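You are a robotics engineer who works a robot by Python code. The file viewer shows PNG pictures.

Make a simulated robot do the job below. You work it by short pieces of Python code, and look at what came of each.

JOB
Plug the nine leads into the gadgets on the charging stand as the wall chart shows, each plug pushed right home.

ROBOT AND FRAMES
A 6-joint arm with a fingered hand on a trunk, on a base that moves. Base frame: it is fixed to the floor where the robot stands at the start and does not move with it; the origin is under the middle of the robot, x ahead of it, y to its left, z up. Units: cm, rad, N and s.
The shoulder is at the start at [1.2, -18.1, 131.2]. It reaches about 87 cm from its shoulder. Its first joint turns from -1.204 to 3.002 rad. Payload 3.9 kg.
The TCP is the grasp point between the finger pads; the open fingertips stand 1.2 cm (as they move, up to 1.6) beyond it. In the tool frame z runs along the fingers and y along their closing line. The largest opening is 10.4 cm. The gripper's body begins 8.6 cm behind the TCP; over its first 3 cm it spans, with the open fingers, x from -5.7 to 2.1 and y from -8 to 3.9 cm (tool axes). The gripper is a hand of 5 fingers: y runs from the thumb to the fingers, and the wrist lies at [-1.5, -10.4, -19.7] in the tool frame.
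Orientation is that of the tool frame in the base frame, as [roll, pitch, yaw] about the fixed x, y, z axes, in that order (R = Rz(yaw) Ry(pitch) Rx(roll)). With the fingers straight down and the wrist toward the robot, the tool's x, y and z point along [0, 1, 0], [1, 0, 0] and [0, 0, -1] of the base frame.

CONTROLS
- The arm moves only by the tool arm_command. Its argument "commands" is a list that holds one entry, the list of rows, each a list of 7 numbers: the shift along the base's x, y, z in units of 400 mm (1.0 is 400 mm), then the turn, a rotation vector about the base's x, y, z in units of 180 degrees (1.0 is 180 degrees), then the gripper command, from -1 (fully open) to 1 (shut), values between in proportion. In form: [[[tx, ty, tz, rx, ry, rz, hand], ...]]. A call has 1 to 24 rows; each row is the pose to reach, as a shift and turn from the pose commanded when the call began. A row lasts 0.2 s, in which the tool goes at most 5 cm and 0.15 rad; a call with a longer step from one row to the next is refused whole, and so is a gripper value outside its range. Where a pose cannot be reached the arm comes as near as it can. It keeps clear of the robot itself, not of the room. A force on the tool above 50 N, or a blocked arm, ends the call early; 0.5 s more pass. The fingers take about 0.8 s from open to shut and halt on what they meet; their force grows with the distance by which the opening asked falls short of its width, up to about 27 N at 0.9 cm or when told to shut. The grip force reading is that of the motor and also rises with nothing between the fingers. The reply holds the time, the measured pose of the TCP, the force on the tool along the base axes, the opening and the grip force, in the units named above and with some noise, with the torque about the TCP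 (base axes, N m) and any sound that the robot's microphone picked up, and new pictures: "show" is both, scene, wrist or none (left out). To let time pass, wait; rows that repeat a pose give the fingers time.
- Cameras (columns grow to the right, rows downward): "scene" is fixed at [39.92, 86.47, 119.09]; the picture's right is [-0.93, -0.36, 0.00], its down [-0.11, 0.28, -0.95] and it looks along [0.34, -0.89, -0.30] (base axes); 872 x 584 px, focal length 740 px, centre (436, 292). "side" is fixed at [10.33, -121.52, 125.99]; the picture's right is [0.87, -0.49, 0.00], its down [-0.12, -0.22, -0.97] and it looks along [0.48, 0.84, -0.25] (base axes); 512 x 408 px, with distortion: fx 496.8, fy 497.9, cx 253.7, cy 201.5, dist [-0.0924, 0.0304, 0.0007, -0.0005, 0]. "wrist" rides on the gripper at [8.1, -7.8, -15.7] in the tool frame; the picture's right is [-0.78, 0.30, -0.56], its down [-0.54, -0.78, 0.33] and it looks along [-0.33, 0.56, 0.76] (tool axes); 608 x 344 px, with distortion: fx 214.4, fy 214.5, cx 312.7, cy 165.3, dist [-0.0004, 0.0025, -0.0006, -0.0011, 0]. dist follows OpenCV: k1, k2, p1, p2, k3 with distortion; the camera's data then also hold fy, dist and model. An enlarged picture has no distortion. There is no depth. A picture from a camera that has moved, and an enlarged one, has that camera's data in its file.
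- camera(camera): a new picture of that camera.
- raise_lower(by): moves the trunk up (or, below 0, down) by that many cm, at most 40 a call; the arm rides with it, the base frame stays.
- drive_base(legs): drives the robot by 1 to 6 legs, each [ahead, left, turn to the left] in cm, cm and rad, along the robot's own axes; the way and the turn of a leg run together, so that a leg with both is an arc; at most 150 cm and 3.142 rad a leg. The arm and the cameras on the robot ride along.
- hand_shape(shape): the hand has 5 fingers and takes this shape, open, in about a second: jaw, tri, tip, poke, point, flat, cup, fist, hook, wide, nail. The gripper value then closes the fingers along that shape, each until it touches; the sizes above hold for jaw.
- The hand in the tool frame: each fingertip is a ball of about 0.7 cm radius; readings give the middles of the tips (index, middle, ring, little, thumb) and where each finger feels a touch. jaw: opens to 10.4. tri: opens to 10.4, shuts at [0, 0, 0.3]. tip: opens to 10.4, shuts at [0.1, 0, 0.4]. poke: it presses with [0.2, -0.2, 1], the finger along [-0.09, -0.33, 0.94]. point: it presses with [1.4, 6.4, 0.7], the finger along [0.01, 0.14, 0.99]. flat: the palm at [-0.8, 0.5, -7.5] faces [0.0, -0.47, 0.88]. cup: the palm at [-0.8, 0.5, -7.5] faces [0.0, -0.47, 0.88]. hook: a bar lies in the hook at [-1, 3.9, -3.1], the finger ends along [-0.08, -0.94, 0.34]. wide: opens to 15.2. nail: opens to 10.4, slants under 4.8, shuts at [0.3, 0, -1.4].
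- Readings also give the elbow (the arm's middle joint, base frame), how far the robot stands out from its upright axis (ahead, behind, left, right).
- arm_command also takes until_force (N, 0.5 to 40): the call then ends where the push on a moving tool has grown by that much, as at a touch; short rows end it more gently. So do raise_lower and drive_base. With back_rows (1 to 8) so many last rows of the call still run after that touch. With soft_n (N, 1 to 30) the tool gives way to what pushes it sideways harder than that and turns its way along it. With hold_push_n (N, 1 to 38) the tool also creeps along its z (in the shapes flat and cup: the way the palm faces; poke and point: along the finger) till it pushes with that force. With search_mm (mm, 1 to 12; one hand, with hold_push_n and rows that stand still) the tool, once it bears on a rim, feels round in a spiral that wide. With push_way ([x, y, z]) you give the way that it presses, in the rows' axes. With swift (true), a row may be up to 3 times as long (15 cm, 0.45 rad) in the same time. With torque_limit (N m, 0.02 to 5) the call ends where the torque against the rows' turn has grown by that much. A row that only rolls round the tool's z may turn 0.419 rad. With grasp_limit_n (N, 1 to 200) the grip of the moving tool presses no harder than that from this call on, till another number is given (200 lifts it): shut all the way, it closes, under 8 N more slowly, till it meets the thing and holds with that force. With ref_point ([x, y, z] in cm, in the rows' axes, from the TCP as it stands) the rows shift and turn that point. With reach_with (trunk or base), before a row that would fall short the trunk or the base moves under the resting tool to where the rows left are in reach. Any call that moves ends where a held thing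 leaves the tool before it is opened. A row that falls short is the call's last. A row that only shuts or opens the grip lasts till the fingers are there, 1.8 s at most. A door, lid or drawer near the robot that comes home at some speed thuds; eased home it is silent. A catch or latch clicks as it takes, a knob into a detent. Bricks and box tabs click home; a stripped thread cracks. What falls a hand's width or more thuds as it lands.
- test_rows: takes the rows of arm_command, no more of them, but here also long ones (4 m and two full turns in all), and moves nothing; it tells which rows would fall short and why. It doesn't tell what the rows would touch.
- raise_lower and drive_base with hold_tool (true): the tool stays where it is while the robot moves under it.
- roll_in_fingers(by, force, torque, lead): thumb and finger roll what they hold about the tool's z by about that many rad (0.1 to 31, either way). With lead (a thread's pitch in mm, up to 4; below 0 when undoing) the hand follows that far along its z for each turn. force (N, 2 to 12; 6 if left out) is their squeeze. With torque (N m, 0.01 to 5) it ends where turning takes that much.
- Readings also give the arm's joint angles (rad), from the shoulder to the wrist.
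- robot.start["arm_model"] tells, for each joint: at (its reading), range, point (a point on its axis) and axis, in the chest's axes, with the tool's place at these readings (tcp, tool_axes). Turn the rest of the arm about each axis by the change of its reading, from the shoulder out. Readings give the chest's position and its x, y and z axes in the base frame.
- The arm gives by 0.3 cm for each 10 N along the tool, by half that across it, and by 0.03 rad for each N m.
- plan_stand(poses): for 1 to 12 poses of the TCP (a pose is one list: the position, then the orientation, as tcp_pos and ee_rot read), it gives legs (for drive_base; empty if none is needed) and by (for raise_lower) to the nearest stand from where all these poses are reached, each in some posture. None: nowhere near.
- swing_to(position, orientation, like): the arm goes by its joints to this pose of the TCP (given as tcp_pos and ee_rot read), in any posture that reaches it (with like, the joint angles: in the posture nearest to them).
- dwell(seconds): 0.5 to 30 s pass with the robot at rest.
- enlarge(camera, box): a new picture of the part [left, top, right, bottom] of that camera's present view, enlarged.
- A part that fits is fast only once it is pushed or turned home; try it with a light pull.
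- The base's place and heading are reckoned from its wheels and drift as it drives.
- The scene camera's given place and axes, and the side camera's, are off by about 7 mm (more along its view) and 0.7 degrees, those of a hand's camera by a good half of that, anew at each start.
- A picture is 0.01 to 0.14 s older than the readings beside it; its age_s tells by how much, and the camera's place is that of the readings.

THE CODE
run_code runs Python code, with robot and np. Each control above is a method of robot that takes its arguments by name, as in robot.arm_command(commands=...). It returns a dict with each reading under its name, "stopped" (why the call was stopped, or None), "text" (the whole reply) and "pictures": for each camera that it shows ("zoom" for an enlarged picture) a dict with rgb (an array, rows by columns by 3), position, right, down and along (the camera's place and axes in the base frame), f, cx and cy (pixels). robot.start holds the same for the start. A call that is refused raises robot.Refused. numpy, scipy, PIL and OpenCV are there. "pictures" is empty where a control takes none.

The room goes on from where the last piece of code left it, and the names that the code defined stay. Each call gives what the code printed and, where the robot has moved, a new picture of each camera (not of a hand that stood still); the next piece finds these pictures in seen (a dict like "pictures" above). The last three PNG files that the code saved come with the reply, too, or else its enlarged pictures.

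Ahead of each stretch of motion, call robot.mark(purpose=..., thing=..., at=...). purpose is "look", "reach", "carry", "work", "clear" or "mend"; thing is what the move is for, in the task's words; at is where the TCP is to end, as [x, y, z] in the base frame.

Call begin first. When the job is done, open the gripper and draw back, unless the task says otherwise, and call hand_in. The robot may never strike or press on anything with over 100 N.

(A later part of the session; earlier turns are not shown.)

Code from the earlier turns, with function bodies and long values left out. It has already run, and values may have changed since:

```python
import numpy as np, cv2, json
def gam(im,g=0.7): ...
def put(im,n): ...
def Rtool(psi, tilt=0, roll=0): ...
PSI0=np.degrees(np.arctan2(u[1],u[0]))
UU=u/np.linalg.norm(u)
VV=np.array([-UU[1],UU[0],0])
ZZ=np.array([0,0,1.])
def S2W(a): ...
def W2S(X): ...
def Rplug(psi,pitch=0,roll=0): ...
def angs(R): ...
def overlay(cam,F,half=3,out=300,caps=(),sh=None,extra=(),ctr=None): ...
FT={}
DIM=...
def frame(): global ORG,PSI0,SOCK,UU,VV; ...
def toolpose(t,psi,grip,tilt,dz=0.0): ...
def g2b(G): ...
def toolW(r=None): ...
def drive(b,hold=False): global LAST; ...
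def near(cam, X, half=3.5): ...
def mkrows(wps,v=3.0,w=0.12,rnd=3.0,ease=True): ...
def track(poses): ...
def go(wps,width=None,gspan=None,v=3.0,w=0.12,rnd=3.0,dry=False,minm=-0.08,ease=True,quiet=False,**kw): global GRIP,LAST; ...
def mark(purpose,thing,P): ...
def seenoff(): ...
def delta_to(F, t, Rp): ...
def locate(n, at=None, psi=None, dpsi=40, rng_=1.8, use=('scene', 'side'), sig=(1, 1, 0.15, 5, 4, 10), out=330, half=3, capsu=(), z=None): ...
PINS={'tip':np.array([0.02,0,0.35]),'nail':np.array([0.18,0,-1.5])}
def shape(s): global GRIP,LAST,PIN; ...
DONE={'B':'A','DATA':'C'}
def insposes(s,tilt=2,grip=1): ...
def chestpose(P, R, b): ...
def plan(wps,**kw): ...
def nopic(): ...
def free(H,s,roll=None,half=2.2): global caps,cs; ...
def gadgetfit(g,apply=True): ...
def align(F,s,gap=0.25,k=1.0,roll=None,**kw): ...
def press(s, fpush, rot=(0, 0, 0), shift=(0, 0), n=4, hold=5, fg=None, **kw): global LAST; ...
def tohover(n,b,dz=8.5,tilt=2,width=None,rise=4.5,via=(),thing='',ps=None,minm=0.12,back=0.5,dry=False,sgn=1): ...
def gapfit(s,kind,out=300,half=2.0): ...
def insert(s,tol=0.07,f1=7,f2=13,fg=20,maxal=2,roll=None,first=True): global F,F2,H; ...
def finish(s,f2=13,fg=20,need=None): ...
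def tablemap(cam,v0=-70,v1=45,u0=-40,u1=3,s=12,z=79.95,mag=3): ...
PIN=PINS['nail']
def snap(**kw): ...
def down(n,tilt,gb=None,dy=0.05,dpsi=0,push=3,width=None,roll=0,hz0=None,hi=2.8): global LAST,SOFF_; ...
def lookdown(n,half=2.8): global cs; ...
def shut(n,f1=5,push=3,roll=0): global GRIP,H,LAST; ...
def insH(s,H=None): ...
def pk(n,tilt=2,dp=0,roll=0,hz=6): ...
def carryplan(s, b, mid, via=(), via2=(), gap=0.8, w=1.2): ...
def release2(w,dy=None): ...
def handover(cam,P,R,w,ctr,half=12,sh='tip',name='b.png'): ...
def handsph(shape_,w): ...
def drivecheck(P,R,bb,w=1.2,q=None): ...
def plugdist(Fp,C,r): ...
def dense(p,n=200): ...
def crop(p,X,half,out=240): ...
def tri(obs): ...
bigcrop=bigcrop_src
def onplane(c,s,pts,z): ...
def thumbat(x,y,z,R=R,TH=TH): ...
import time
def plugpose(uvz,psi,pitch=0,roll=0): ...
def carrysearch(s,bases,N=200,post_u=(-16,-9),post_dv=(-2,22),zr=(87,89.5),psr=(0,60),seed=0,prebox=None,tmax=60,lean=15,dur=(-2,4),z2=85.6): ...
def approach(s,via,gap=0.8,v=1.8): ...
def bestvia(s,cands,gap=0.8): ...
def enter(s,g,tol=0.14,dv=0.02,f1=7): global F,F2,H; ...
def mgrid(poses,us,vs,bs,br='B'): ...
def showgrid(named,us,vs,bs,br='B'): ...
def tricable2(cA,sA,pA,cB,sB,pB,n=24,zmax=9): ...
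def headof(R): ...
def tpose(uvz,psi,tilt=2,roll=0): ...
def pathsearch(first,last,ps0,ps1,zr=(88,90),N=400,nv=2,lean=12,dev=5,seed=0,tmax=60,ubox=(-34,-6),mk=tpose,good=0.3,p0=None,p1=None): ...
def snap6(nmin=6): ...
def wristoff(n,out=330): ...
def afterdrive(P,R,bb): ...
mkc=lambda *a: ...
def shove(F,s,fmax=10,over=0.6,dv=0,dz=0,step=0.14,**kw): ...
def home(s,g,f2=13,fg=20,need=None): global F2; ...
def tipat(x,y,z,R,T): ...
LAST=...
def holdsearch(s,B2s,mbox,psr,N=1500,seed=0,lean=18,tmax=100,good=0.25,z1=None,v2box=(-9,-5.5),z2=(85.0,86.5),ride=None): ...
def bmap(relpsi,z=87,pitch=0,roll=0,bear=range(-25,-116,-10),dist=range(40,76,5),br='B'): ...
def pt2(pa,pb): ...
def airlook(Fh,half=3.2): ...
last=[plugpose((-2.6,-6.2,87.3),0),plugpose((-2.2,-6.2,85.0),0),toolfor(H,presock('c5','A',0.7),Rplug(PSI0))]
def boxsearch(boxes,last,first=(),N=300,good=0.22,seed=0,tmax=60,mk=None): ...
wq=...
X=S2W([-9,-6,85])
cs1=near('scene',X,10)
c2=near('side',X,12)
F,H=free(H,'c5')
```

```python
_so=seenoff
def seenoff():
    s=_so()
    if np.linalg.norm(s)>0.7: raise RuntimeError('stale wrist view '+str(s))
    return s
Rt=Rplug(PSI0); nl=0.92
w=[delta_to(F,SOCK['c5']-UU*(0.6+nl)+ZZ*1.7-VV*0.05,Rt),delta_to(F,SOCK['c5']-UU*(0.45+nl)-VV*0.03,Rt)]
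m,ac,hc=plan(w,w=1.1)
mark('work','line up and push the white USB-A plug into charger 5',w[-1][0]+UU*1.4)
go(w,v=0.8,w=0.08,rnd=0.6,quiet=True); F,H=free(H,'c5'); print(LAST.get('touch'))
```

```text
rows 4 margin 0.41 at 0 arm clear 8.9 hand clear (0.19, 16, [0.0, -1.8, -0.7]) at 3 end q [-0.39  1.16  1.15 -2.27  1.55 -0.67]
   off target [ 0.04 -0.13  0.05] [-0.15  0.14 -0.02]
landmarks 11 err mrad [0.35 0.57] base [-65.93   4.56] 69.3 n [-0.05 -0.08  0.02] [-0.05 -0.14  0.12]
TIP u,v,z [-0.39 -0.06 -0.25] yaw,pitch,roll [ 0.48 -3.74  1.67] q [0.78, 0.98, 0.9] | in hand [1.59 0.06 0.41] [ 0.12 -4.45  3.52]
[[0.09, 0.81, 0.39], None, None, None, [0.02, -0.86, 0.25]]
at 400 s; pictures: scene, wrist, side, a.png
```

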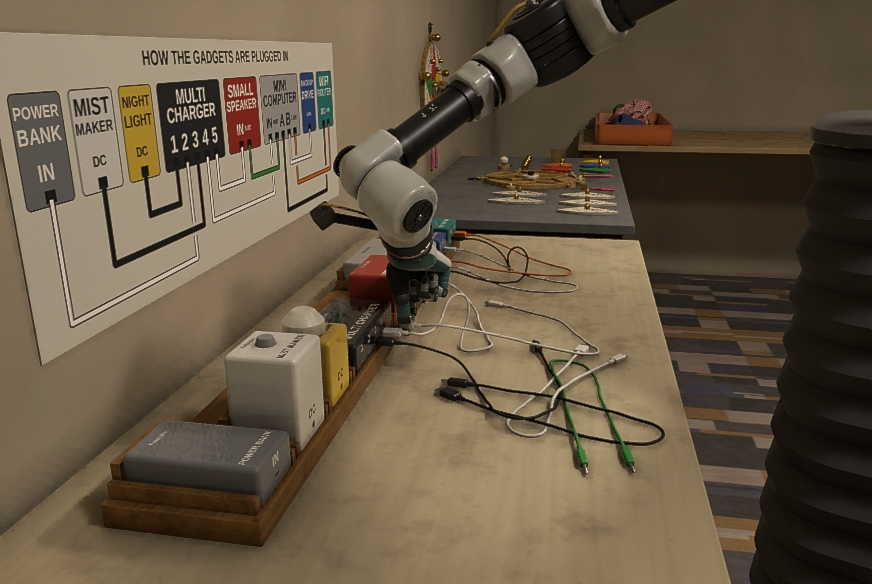

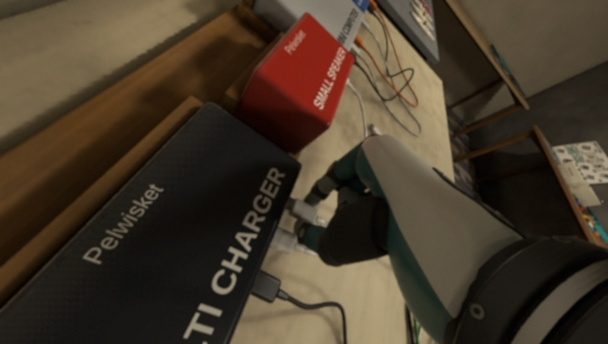

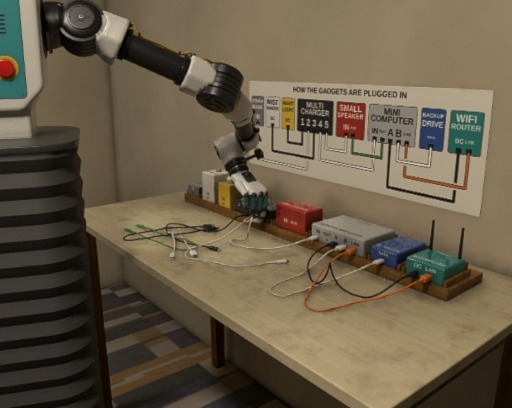

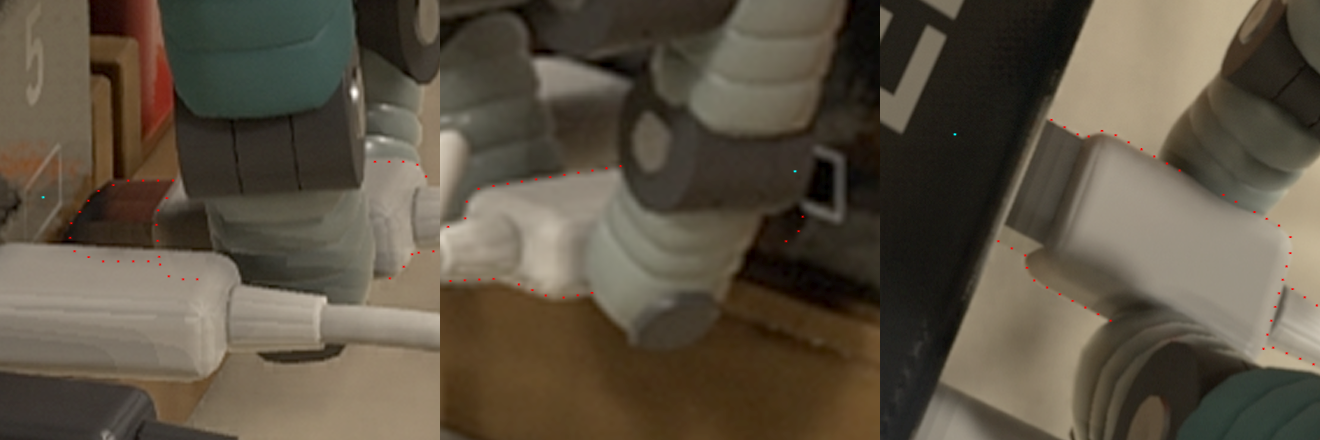

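```python
r=enter('c5','chg',dv=0.0); print(LAST.get('touch'))
```

```text
off target [-0.02  0.21 -0.09] [-0.07 -0.15 -0.11]
landmarks 12 err mrad [0.3  0.55] base [-65.91   4.55] 69.3 n [-0.07 -0.11  0.02] [ 0.05 -0.09  0.07]
TIP u,v,z [-0.32  0.01  0.01] yaw,pitch,roll [ 1.11 -0.79 -0.45] q [0.84, 0.81, 0.89] | in hand [1.58 0.03 0.43] [ 1.25 -4.92  3.23]
tcp [-2.   -6.29 83.97] force u,v,z [-5.3  -0.39  1.1 ] width 1.14 grip 10.6 stopped in row 11: the force on the tool changed by as much as was asked; the commanded pose now lies on the row's line, as far along as the tool got ['touch: [[0.05, 0.82, 0.4], -, -, -, [-0.05, -0.71, 0.18]]']
tool from home u,v,z [-0.24 -0.22 -0.05]
snap False
chg shift [0.1  0.02] deg 0.01 seen [8, 3] res 2.2
landmarks 13 err mrad [0.22 0.34] base [-65.98   4.34] 69.4 n [-0.03 -0.01  0.04] [ 0.09 -0.04  0.01]
shoulder [-0.56 -0.09  0.01] yaw,pitch,roll [7.31 0.11 1.96] [0.77, 0.9, 0.87] tip [0.35 0.03 0.01] in hand [ 1.38 -0.06  0.37] tips [0.19, 1.21, 0.44] [-0.16, -1.31, 0.18]
[[0.05, 0.82, 0.4], None, None, None, [-0.05, -0.71, 0.18]]
at 404 s; pictures: scene, wrist, side, a.png
```

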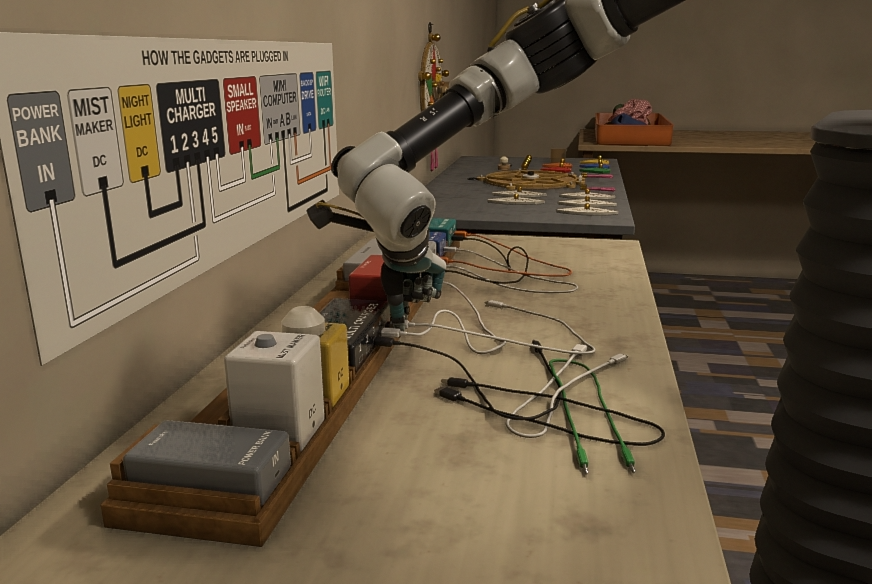

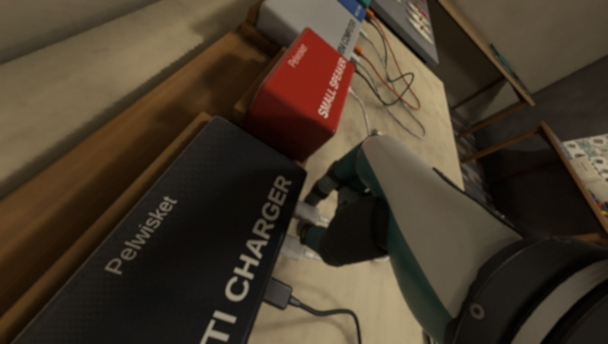

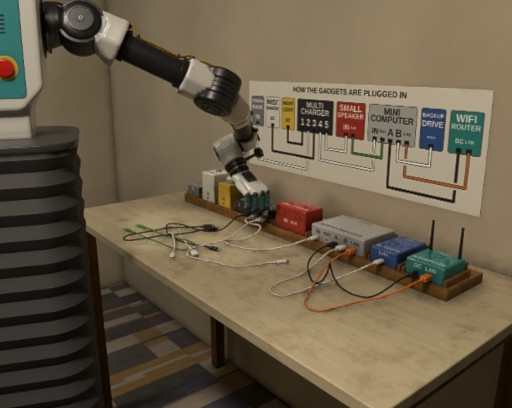

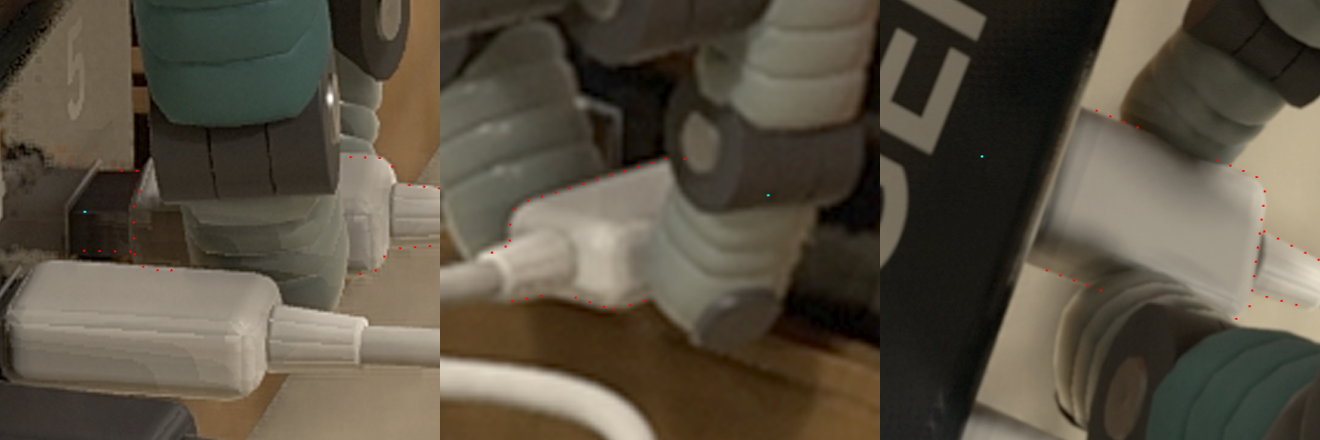

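```python
r=home('c5','chg',13,14,need=0.28); print(LAST.get('touch'))
```

```text
tcp [-1.45 -6.15 83.9 ] force u,v,z [-9.12 -0.99  1.49] width 1.12 grip 14.1 None ['touch: [[0.19, 0.97, 0.47], -, -, -, [-0.03, -0.84, 0.13]]', 'heard: snap']
snap True
pull: came back 0.63 force u 4.1 None ['mean force: [-0.11, 0.33, -0.16]']
chg shift [-0.01  0.01] deg -0.62 seen [7, 3] res 2.8
landmarks 11 err mrad [0.22 0.28] base [-65.94   4.4 ] 69.3 n [ 0.03 -0.09 -0.02] [-0.02 -0.04  0.08]
shoulder [-0.07  0.03  0.03] yaw,pitch,roll [-2.36  0.43 -1.31] [0.98, 0.95, 0.92] tip [ 0.85 -0.01  0.04] in hand [ 1.84 -0.01  0.42] tips [0.31, 1.21, 0.45] [0.27, -1.3, 0.36]
[[0.31, 0.79, 0.41], None, None, None, [0.34, -0.9, 0.28]]
at 409 s; pictures: scene, wrist, side, a.png
```

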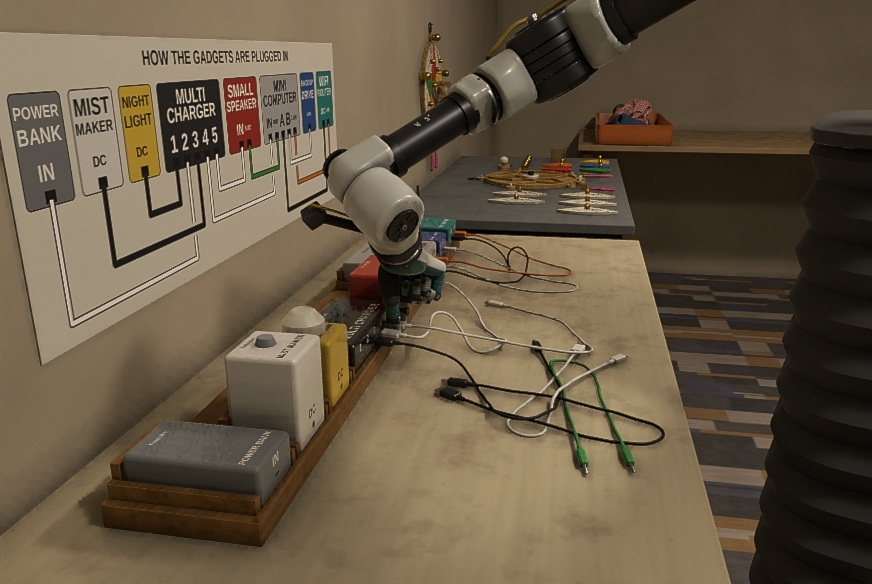

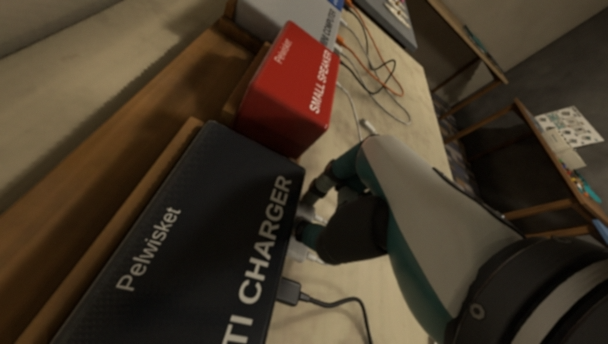

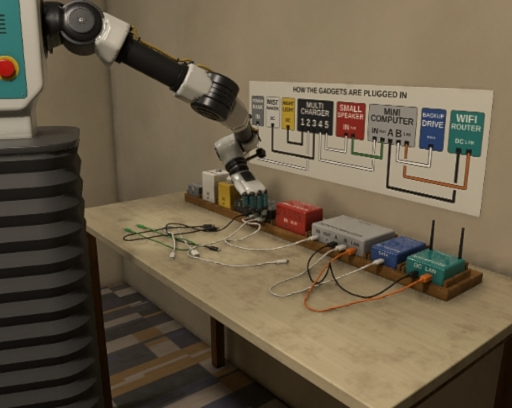

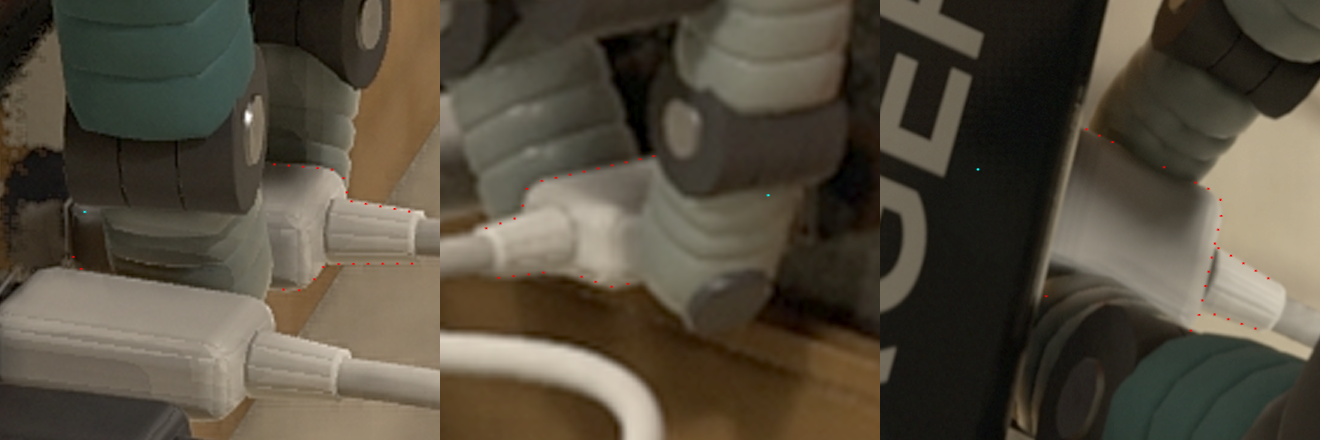

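```python
import inspect
print(DIM, SOCK, DONE)
nopic()
```

```text
{'A': [2.5, 1.56, 0.82, 0.92, 1.2, 0.45], 'C': [2.5, 1.2, 0.74, 0.69, 0.84, 0.25], 'D': [2.48, 1.0, 0.93, 0.95, 0.55, 0.55], 'J': [2.5, 0.85, 0.85, 1.4, 0.35, 0.35], 'L': [2.48, 1.45, 1.15, 1.32, 1.17, 0.8]} {'bank': array([74.02, 36.88, 83.65]), 'mist': array([75.56, 27.5 , 83.65]), 'light': array([77.05, 18.39, 83.65]), 'c1': array([78.45, 10.42, 83.67]), 'c2': array([78.91,  7.35, 83.68]), 'c3': array([79.38,  4.28, 83.68]), 'c4': array([79.85,  1.2 , 83.68]), 'c5': array([80.31, -1.85, 83.68]), 'spIN': array([ 81.91, -10.97,  83.67]), 'AUX': array([ 82.42, -14.05,  83.67]), 'cIN': array([ 83.99, -23.17,  83.67]), 'OUT': array([ 84.49, -26.24,  83.66]), 'A': array([ 84.98, -29.31,  83.67]), 'B': array([ 85.48, -32.38,  83.68]), 'LAN': array([ 85.99, -35.45,  83.67]), 'DATA': array([ 87.2 , -43.86,  83.67]), 'rDC': array([ 88.7 , -52.9 ,  83.66]), 'rLAN': array([ 89.21, -55.98,  83.65])} {'B': 'A', 'DATA': 'C', 'c4': 'A', 'cIN': 'C', 'c3': 'A', 'A': 'A', 'rDC': 'D', 'LAN': 'L', 'rLAN': 'L'}
at 409 s; pictures: z.png
```

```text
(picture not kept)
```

```python
nopic()
```

```text
at 409 s; pictures: z.png
```

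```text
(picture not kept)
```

```python
nopic()
```

```text
at 409 s; pictures: z.png
```

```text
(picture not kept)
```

```python
print(LAST['fingertips'][0],LAST['fingertips'][4],W2S(toolW()[0]),LAST['gripper_width'])
P,R=toolW()
mark('clear','lead in charger 5',P+ZZ*5-UU*0.6)
release2(1.85,dy=0.0)
DONE['c5']='A'
print([l for l in LAST['text'].split('\n') if 'touch' in l])
snap()
X=SOCK['c5']-UU*1.5
cs=[near(k,X,4) for k in('scene','side','wrist')]
F0=dict(kind='A',t=SOCK['c5']-UU*0.07,R=Rplug(PSI0))
put(np.hstack([overlay(c,F0,3,440,ctr=X) for c in cs]),'a.png')
```

```text
[0.31, 1.21, 0.45] [0.27, -1.3, 0.36] [-2.04 -6.   83.99] 1.09
tcp [-2.17 -6.15 84.2 ] force u,v,z [ 1.07 -1.37  0.73] width 1.79 grip 0.0 None ['touch: [-, -, -, -, [0.39, -2.25, -0.12]]']
tips [0.33, 1.52, 0.41] [0.33, -1.6, 0.31]
['touch: [-, -, -, -, [0.39, -2.25, -0.12]]']
landmarks 11 err mrad [0.65 1.64] base [-65.94   4.39] 69.3 n [-0.04 -0.03  0.12] [ 0.04 -0.06  0.03]
at 410 s; pictures: scene, wrist, side, a.png
```

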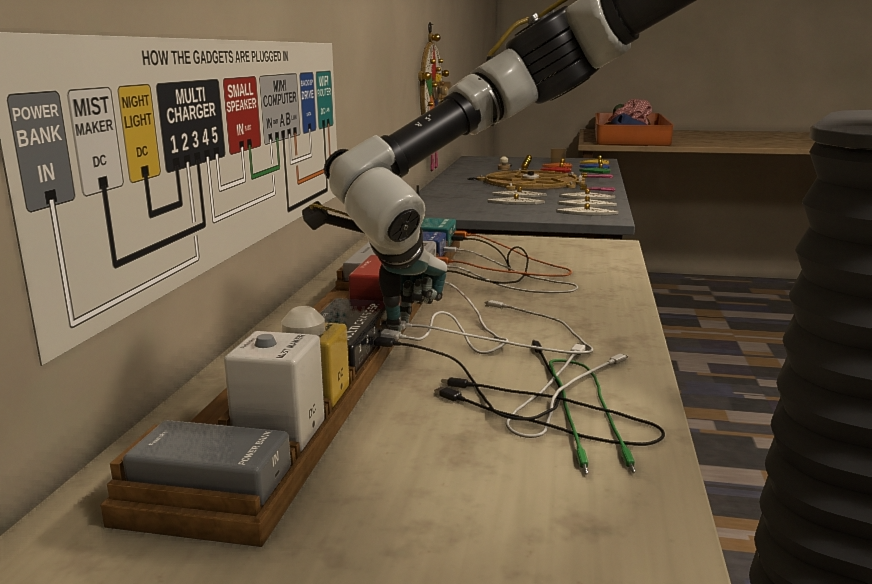

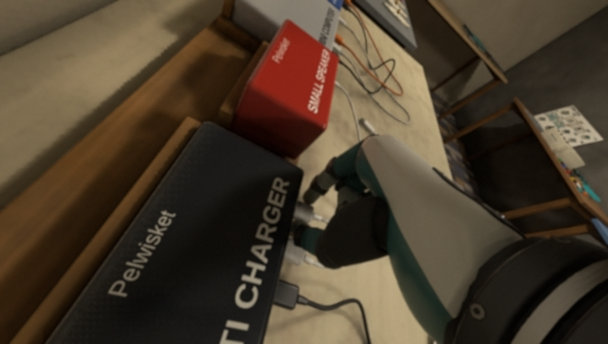

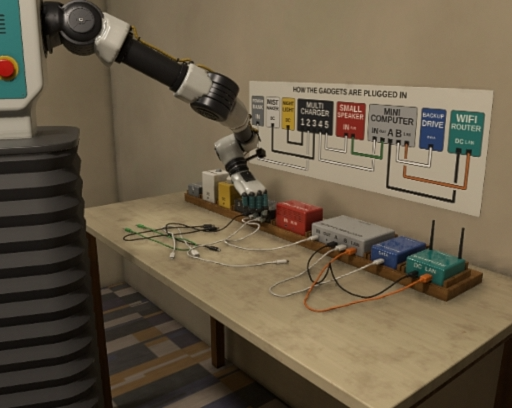

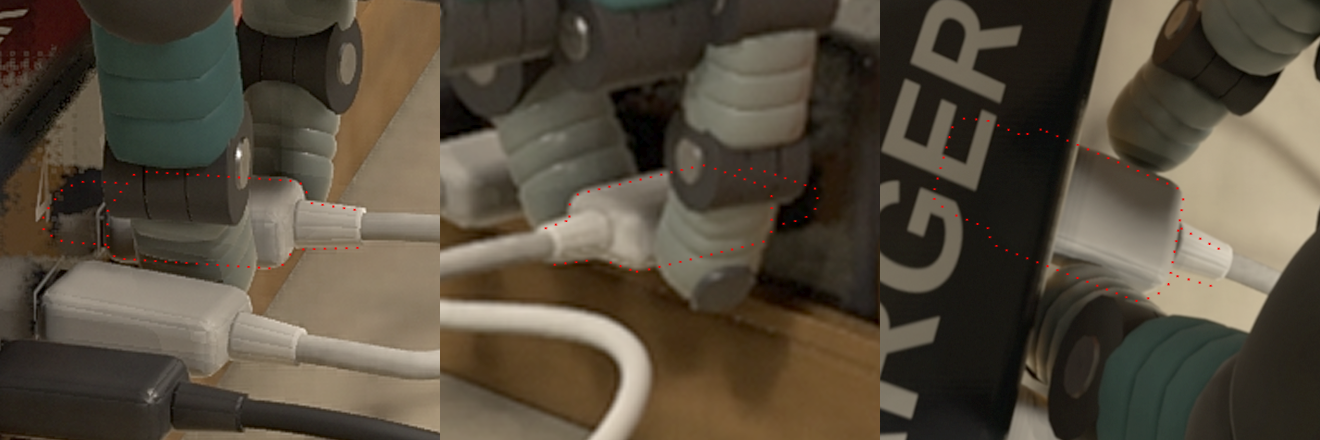

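```python
print({k:(W2S(F_['t']).round(1).tolist(),round(angs(F_['R'])[0]-PSI0),F_['kind']) for k,F_ in FT.items()})
ims=locate('w4B',at=(-11.8,-29),psi=-15,dpsi=45,rng_=2.5)
put(np.hstack(ims),'a.png')
put(np.vstack([tablemap('scene',-45,40,-38,3,14),tablemap('side',-45,40,-38,3,14)]),'b.png')
```

```text
{'w1A': ([-27.9, -11.0, 80.1], -110, 'A'), 'w1B': ([-32.8, -9.4, 80.0], -114, 'C'), 'k3A': ([-16.3, -11.4, 80.1], -80, 'A'), 'k3B': ([-20.3, -11.5, 80.1], -73, 'D'), 'o1': ([-29.6, -18.2, 80.3], -170, 'L'), 'g1': ([-27.5, 20.5, 80.1], 93, 'J'), 'w4A': ([-31.8, -34.1, 80.1], 117, 'A'), 'w4B': ([-29.7, -35.0, 80.1], 113, 'C'), 'k1A': ([-6.0, 19.4, 80.1], -64, 'A'), 'k1B': ([-16.6, 13.3, 80.2], 111, 'D'), 'k2A': ([-12.3, 4.4, 80.1], -46, 'A'), 'k2B': ([-11.4, 2.6, 80.1], -15, 'D'), 'g2': ([-32.2, 19.4, 80.1], 91, 'J'), 'o2': ([-28.7, -22.9, 80.3], -177, 'L'), 'w2A': ([-6.9, -31.5, 80.1], -88, 'A'), 'w2B': ([-12.0, -30.8, 80.0], -89, 'C'), 'w3A': ([-9.5, -38.8, 80.1], 4, 'A'), 'w3B': ([-7.1, -42.2, 80.0], 45, 'C')}
w4B [-11.59 -28.6   80.06] [-23.8   -0.23  -1.22] [0.99, 0.7] 18.9
at 410 s; pictures: a.png, b.png
```

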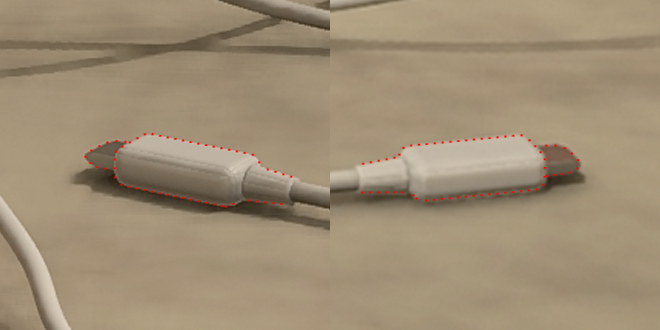

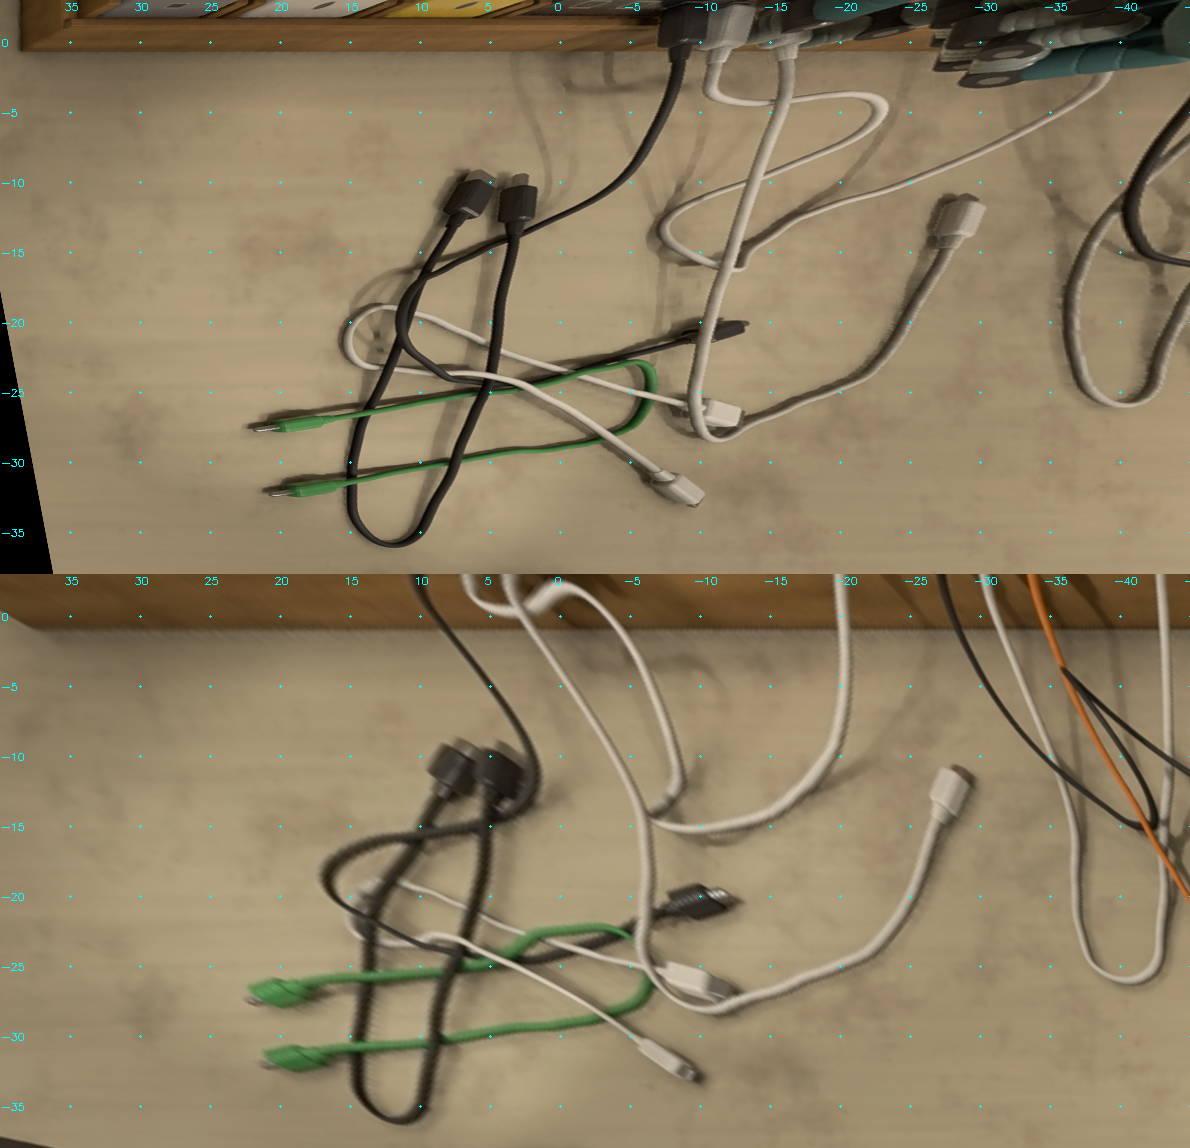

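```python
ims=locate('k3B',at=(-20.6,-10.3),psi=-73,dpsi=25,half=7,out=560); ims2=locate('w1A',at=(-26.3,-10.5),psi=-100,dpsi=30,half=7,out=560)
put(np.vstack([np.hstack(ims),np.hstack(ims2)]),'a.png')
```

```text
k3B [-20.36 -11.54  80.16] [-72.75  -0.33   0.39] [0.87, 0.96] 18.3
w1A [-26.75 -11.45  80.12] [-104.34   -1.62   -1.9 ] [0.8, 0.64] 13.5
at 410 s; pictures: a.png
```

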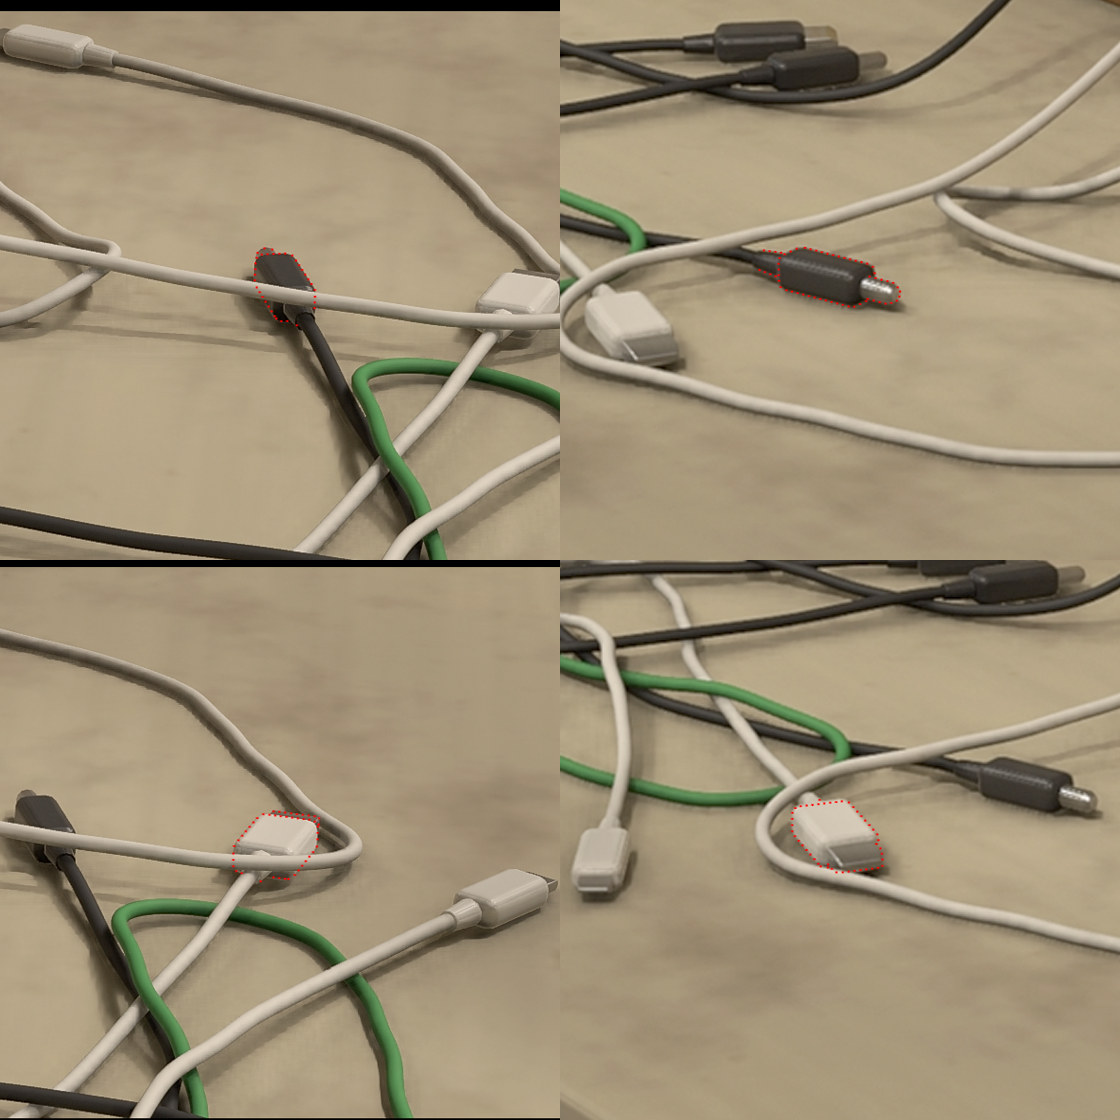

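```python
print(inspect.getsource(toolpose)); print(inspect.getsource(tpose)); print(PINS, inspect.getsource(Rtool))
PIN_=PIN; PIN=PINS['nail']
named={'pick':pk('w4B',2),'spIN':insposes('spIN',2),'far':[tpose((-16,-38,93),-35,0,0)]}
Gs=showgrid(named,(-63,-66,-69),range(-30,10,3),(55,62,69,77))
PIN=PIN_; nopic()
```

```text
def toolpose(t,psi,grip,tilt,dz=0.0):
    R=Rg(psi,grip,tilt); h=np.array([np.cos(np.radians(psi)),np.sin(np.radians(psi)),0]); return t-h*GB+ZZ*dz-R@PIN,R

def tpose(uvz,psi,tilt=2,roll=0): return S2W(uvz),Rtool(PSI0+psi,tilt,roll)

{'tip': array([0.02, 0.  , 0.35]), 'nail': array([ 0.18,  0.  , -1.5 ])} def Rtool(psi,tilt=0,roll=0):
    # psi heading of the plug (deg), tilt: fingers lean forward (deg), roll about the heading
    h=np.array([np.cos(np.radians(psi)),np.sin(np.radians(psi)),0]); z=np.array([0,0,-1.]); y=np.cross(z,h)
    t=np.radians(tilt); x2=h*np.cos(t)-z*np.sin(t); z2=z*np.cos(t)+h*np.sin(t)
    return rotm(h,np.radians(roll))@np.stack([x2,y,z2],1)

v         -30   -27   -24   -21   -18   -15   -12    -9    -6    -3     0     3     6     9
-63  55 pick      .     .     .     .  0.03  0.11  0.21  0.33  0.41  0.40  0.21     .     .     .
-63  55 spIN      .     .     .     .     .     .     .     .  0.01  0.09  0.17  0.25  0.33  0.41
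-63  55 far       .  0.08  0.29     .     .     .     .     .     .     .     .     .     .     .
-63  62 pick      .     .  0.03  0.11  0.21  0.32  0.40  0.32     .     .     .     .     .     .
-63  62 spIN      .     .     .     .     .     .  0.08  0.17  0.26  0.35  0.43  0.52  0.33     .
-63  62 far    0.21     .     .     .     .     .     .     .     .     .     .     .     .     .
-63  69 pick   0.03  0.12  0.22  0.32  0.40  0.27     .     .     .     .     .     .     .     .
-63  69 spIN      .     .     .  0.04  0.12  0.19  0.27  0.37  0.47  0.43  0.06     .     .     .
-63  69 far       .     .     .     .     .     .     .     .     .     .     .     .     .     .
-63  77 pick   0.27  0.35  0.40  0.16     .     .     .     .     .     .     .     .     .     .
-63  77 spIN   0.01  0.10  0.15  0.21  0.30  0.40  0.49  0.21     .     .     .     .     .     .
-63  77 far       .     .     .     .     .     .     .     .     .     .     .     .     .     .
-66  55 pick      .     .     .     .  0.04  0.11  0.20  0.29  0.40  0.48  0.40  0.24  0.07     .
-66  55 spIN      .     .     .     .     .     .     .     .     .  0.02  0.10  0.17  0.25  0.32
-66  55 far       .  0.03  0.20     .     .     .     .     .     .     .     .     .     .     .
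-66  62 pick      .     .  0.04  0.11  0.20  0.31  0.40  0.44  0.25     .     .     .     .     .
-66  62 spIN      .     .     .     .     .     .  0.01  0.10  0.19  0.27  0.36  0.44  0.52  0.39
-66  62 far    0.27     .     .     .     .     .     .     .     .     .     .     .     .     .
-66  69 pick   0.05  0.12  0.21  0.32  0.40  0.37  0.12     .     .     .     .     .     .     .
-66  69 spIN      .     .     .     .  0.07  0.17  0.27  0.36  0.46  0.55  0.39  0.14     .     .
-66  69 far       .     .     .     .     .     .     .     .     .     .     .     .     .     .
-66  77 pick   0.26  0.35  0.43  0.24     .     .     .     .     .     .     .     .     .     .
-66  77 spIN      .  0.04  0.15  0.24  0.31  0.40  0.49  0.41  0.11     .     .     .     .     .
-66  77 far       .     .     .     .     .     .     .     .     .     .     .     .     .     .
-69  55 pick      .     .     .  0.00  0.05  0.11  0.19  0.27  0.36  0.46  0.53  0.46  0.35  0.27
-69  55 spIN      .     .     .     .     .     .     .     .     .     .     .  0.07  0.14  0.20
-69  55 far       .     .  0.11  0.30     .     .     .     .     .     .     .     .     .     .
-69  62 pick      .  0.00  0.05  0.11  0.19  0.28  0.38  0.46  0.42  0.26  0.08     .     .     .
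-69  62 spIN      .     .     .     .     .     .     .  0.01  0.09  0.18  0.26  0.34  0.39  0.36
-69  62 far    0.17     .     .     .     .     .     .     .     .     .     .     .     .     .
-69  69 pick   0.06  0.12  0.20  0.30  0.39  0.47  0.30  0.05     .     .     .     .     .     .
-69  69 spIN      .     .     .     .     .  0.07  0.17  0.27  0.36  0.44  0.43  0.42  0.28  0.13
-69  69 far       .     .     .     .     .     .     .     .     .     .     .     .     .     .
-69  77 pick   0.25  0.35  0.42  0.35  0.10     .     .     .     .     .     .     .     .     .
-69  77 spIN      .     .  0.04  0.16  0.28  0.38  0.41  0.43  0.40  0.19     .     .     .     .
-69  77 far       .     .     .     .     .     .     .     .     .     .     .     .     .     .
at 410 s; pictures: z.png
```

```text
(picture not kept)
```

```python
PIN=PINS['nail']
def reachmap(b,zs,psis,us_,vs_,leans=((2,0),)):
    bb=g2b(b)[0]; P0,R0=pk('w4B',2)[0]
    for z in zs:
        for ps in psis:
            for u in us_:
                row=[]
                for v in vs_:
                    best=-9
                    for t,r in leans:
                        g=mgrid([tpose((u,v,z),ps,t,r)],(b[0],),(b[1],),(b[2],),'B'); best=max(best,g.get(tuple(b),-9))
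                    row.append('%5.2f'%best if best>0 else '    .')
                print('z',z,'psi',ps,'u',u,' '.join(row))
t0=time.time()
for b in[(-66,-15,69),(-66,-25,69)]:
    print(b,[-28,-32,-36,-40]); reachmap(b,(88,95),(-25,),(-8,-14),(-28,-32,-36,-40),((2,0),(2,15),(2,-15),(15,0),(-12,0)))
print(time.time()-t0); PIN=PIN_; nopic()
```

```text
(-66, -15, 69) [-28, -32, -36, -40]
z 88 psi -25 u -8  0.39  0.18  0.32  0.34
z 88 psi -25 u -14  0.12  0.30  0.19     .
z 95 psi -25 u -8  0.19     .     .     .
z 95 psi -25 u -14     .     .     .     .
(-66, -25, 69) [-28, -32, -36, -40]
z 88 psi -25 u -8  0.23  0.30  0.46  0.29
z 88 psi -25 u -14  0.20  0.41  0.32  0.20
z 95 psi -25 u -8  0.21     .  0.04     .
z 95 psi -25 u -14  0.20     .     .     .
6.910119295120239
at 410 s; pictures: z.png
```

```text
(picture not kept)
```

```python
X=S2W([-9,-8,84]); cA,sA,iA=bigcrop('scene',X,11,700); cB,sB,iB=bigcrop('side',X,11,700)
put(np.hstack([iA,iB]),'a.png')
tohover('w4B',(-66,-14.5,69),dz=9.5,tilt=2,rise=5.5,thing='x',dry=True)
```

```text
hover offsets 0 8 0
   rows 11 margin 0.34 at 1 arm clear 7.9 hand clear (-0.07, 16, [0.0, -1.7, 0.3]) at 0 end q [-0.55  1.34  1.49 -1.81  1.65 -0.02]
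at 410 s; pictures: a.png
```

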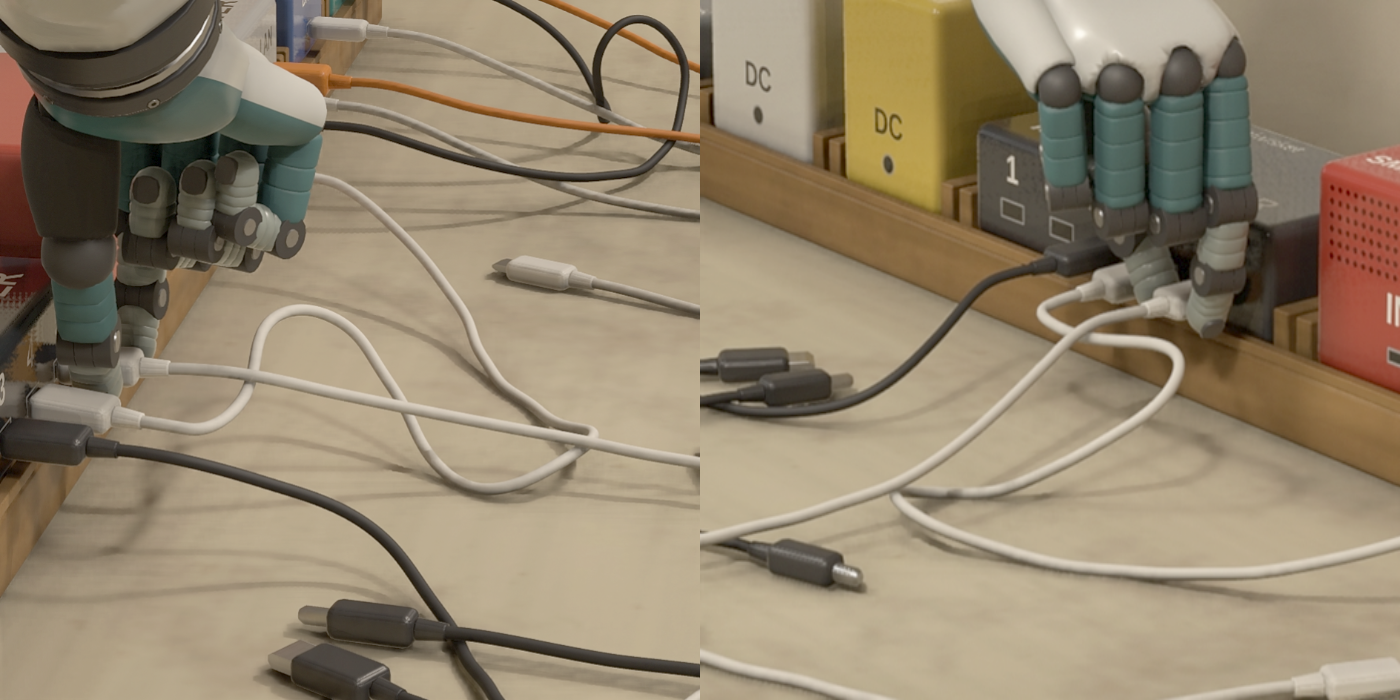

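```python
pA=[(150,425),(210,427),(248,385),(262,330),(305,310),(355,335),(400,395),(435,460),(490,488),(545,468),(595,435),(545,415),(480,355),(450,280),(390,215),(330,180)]
pB=[(1075,295),(1043,315),(1075,337),(1130,340),(1178,360),(1150,410),(1080,450),(1000,488),(940,493),(895,497),(930,525),(1050,560),(1180,574),(1330,563),(1400,545)]
pB=[(x-700,y) for x,y in pB]
C=tricable2(cA,np.array(sA),pA,cB,np.array(sB),pB,n=26); print(np.array([W2S(x) for x in C]).round(1))
nopic()
```

```text
[[ -3.9  -2.4  83.3]
 [ -5.1  -2.3  83.2]
 [ -5.8  -4.5  82.9]
 [ -6.   -6.6  83.3]
 [ -5.8  -8.9  83.7]
 [ -6.2 -11.   84. ]
 [ -7.3 -12.4  83.6]
 [ -8.4 -12.5  82.9]
 [ -9.4 -11.8  82.2]
 [-10.2 -10.8  81.5]
 [-10.9  -9.6  80.7]
 [-11.8  -8.6  80.1]
 [-13.1  -7.6  79.9]
 [-14.3  -7.5  80.1]
 [-15.4  -8.2  80.6]
 [-16.5  -9.9  80.7]
 [-15.8 -12.4  80.3]
 [-14.  -14.5  79.9]
 [-12.7 -16.6  79.9]
 [-11.7 -18.9  80.1]
 [-10.8 -21.1  80.7]
 [-10.  -23.1  81.3]
 [ -8.9 -24.7  81.9]
 [ -7.8 -25.   82.8]
 [ -6.6 -24.8  83.7]
 [ -5.4 -24.4  84.4]]
at 410 s; pictures: z.png
```

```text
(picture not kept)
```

```python
P0_,R0_=toolW()
b=(-66,-14.5,69); F_=FT['w4B']; psi=angs(F_['R'])[0]
Ph,Rh=toolpose(F_['t']+VV*4,psi,1,2,7.5); tgt=chestpose(Ph,Rh,g2b(b)[0])
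wps=[(P0_+ZZ*1.2-VV*0.12-UU*0.1,R0_),(P0_+ZZ*4.6-VV*0.15-UU*0.6,R0_),tgt]
print(W2S(tgt[0])); m,ac,hc=plan(wps,w=1.8); drivecheck(*tgt,g2b(b)[0],1.8)
assert m>0.1
mark('reach','white lead\'s small plug for the speaker',toolpose(F_['t'],psi,1,2,0.4)[0])
go(wps,v=2.0,rnd=2.0,quiet=True); assert not LAST['stopped']
drive(g2b(b)[0]); shape('nail'); snap()
ims=gapfit('c5','A')+gapfit('c4','A'); put(np.hstack(ims),'b.png')
wristoff('w4B')
```

```text
[-13.06  -4.71  87.91]
   rows 10 margin 0.16 at 9 arm clear 7.9 hand clear (-0.02, 16, [0.0, -1.7, 0.3]) at 0 end q [-0.8   1.45  1.47 -1.67  1.41 -0.05]
   drive clear (9.0, -1, [-13.2, -23.9, 87.9]) | mid [-13.1, -14.3, 87.9] end [-13.2, -23.9, 87.9]
   off target [ 0.05  0.01 -0.16] [-0.09  0.17  0.32]
{'clock': 415.5, 'stopped': None, 'tcp_pos': [70.61, -22.54, 88.03], 'ft_force': [-0.4, -0.2, 0.3], 'moment': [0.05, -0.01, 0.03], 'gripper_width': 1.61, 'finger_force': 0.1, 'joint angles': [-0.794, 1.445, 0.0, 1.471, -1.684, 1.415, -0.045]} tips [0.07, 1.76, 0.47] [0.12, -1.68, 0.41]
base [-66.19 -14.16] 68.8
landmarks 4 err mrad [0.07 0.11] base [-66.29 -14.47] 68.9 n [ 0.01 -0.   -0.01] [ 0.01 -0.    0.01]
c5 shoulder [-0.01 -0.16 -0.09] [ 1.55 -0.48 -4.03] [0.94, 0.4]
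c4 shoulder [-0.17  0.15  0.01] [-3.19  4.18  6.11] [0.68, 0.5]
  wrist sees w4B off [-0.   -0.03 -0.  ] 0.2 [0.98]
at 426 s; pictures: scene, wrist, side, b.png
```

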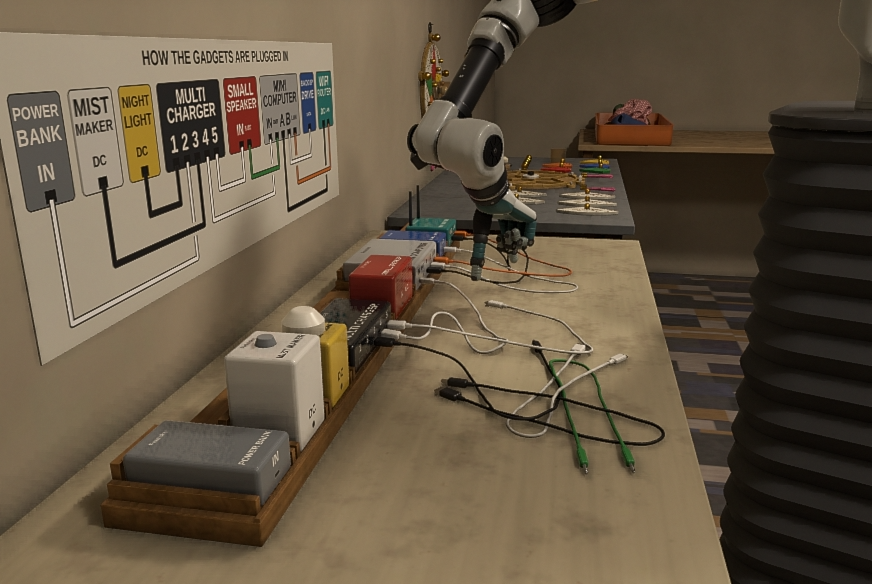

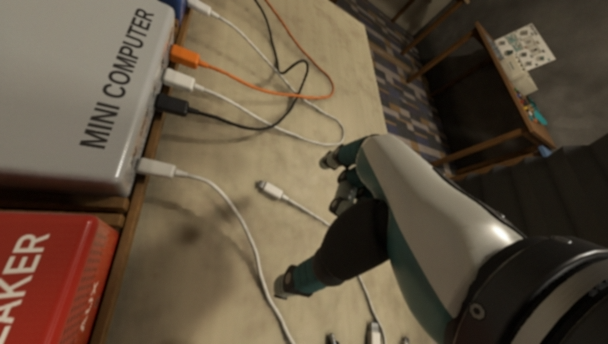

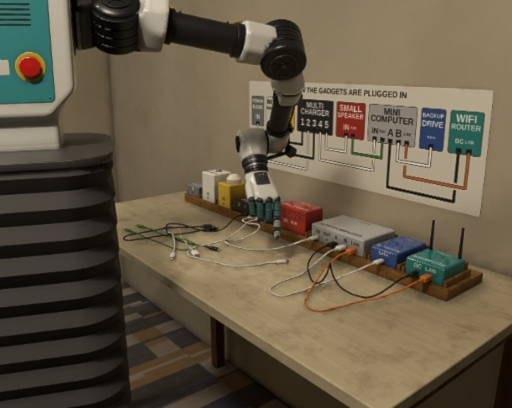

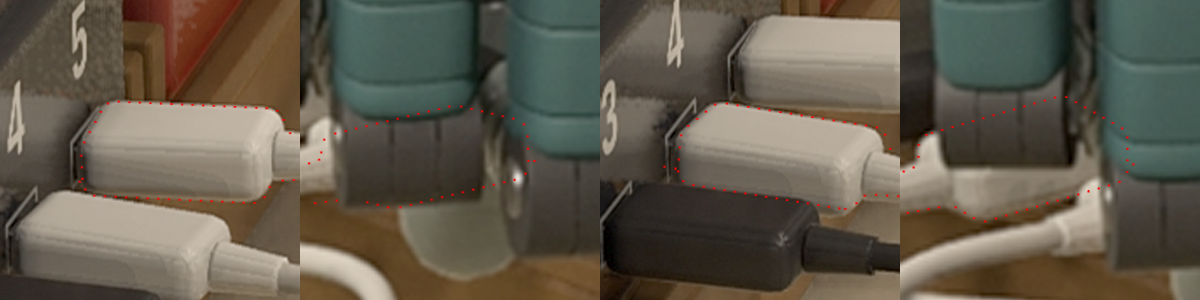

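```python
tz=down('w4B',2,width=2.4,push=3)
snap(); 
try: lookdown('w4B')
except Exception as e: print(e)
```

```text
rows 7 margin 0.33 at 0 arm clear 7.8 hand clear (1.32, -1, [0.2, 4.2, -2.8]) at 6 end q [-0.53  1.05  1.23 -2.1   1.52 -0.24]
   off target [ 0.06 -0.19  0.02] [0.17 0.06 0.07]
   press [-0.7, -0.6, 3.4] tips over table [0.63 0.74] touch [[0.6, 1.45, -0.69], None, None, None, None] width 2.42
landmarks 5 err mrad [0.79 1.12] base [-66.33 -14.61] 69.0 n [-0.02  0.06  0.01] [ 0.03  0.02 -0.13]
landmarks 5 err mrad [0.34 0.83] base [-66.35 -14.63] 69.1 n [-0.02  0.04  0.01] [ 0.02  0.02 -0.08]
   tips along, across, over table [-1.61 -2.03  0.69 -1.6   1.85  0.81]
at 432 s; pictures: scene, wrist, side, a.png
```

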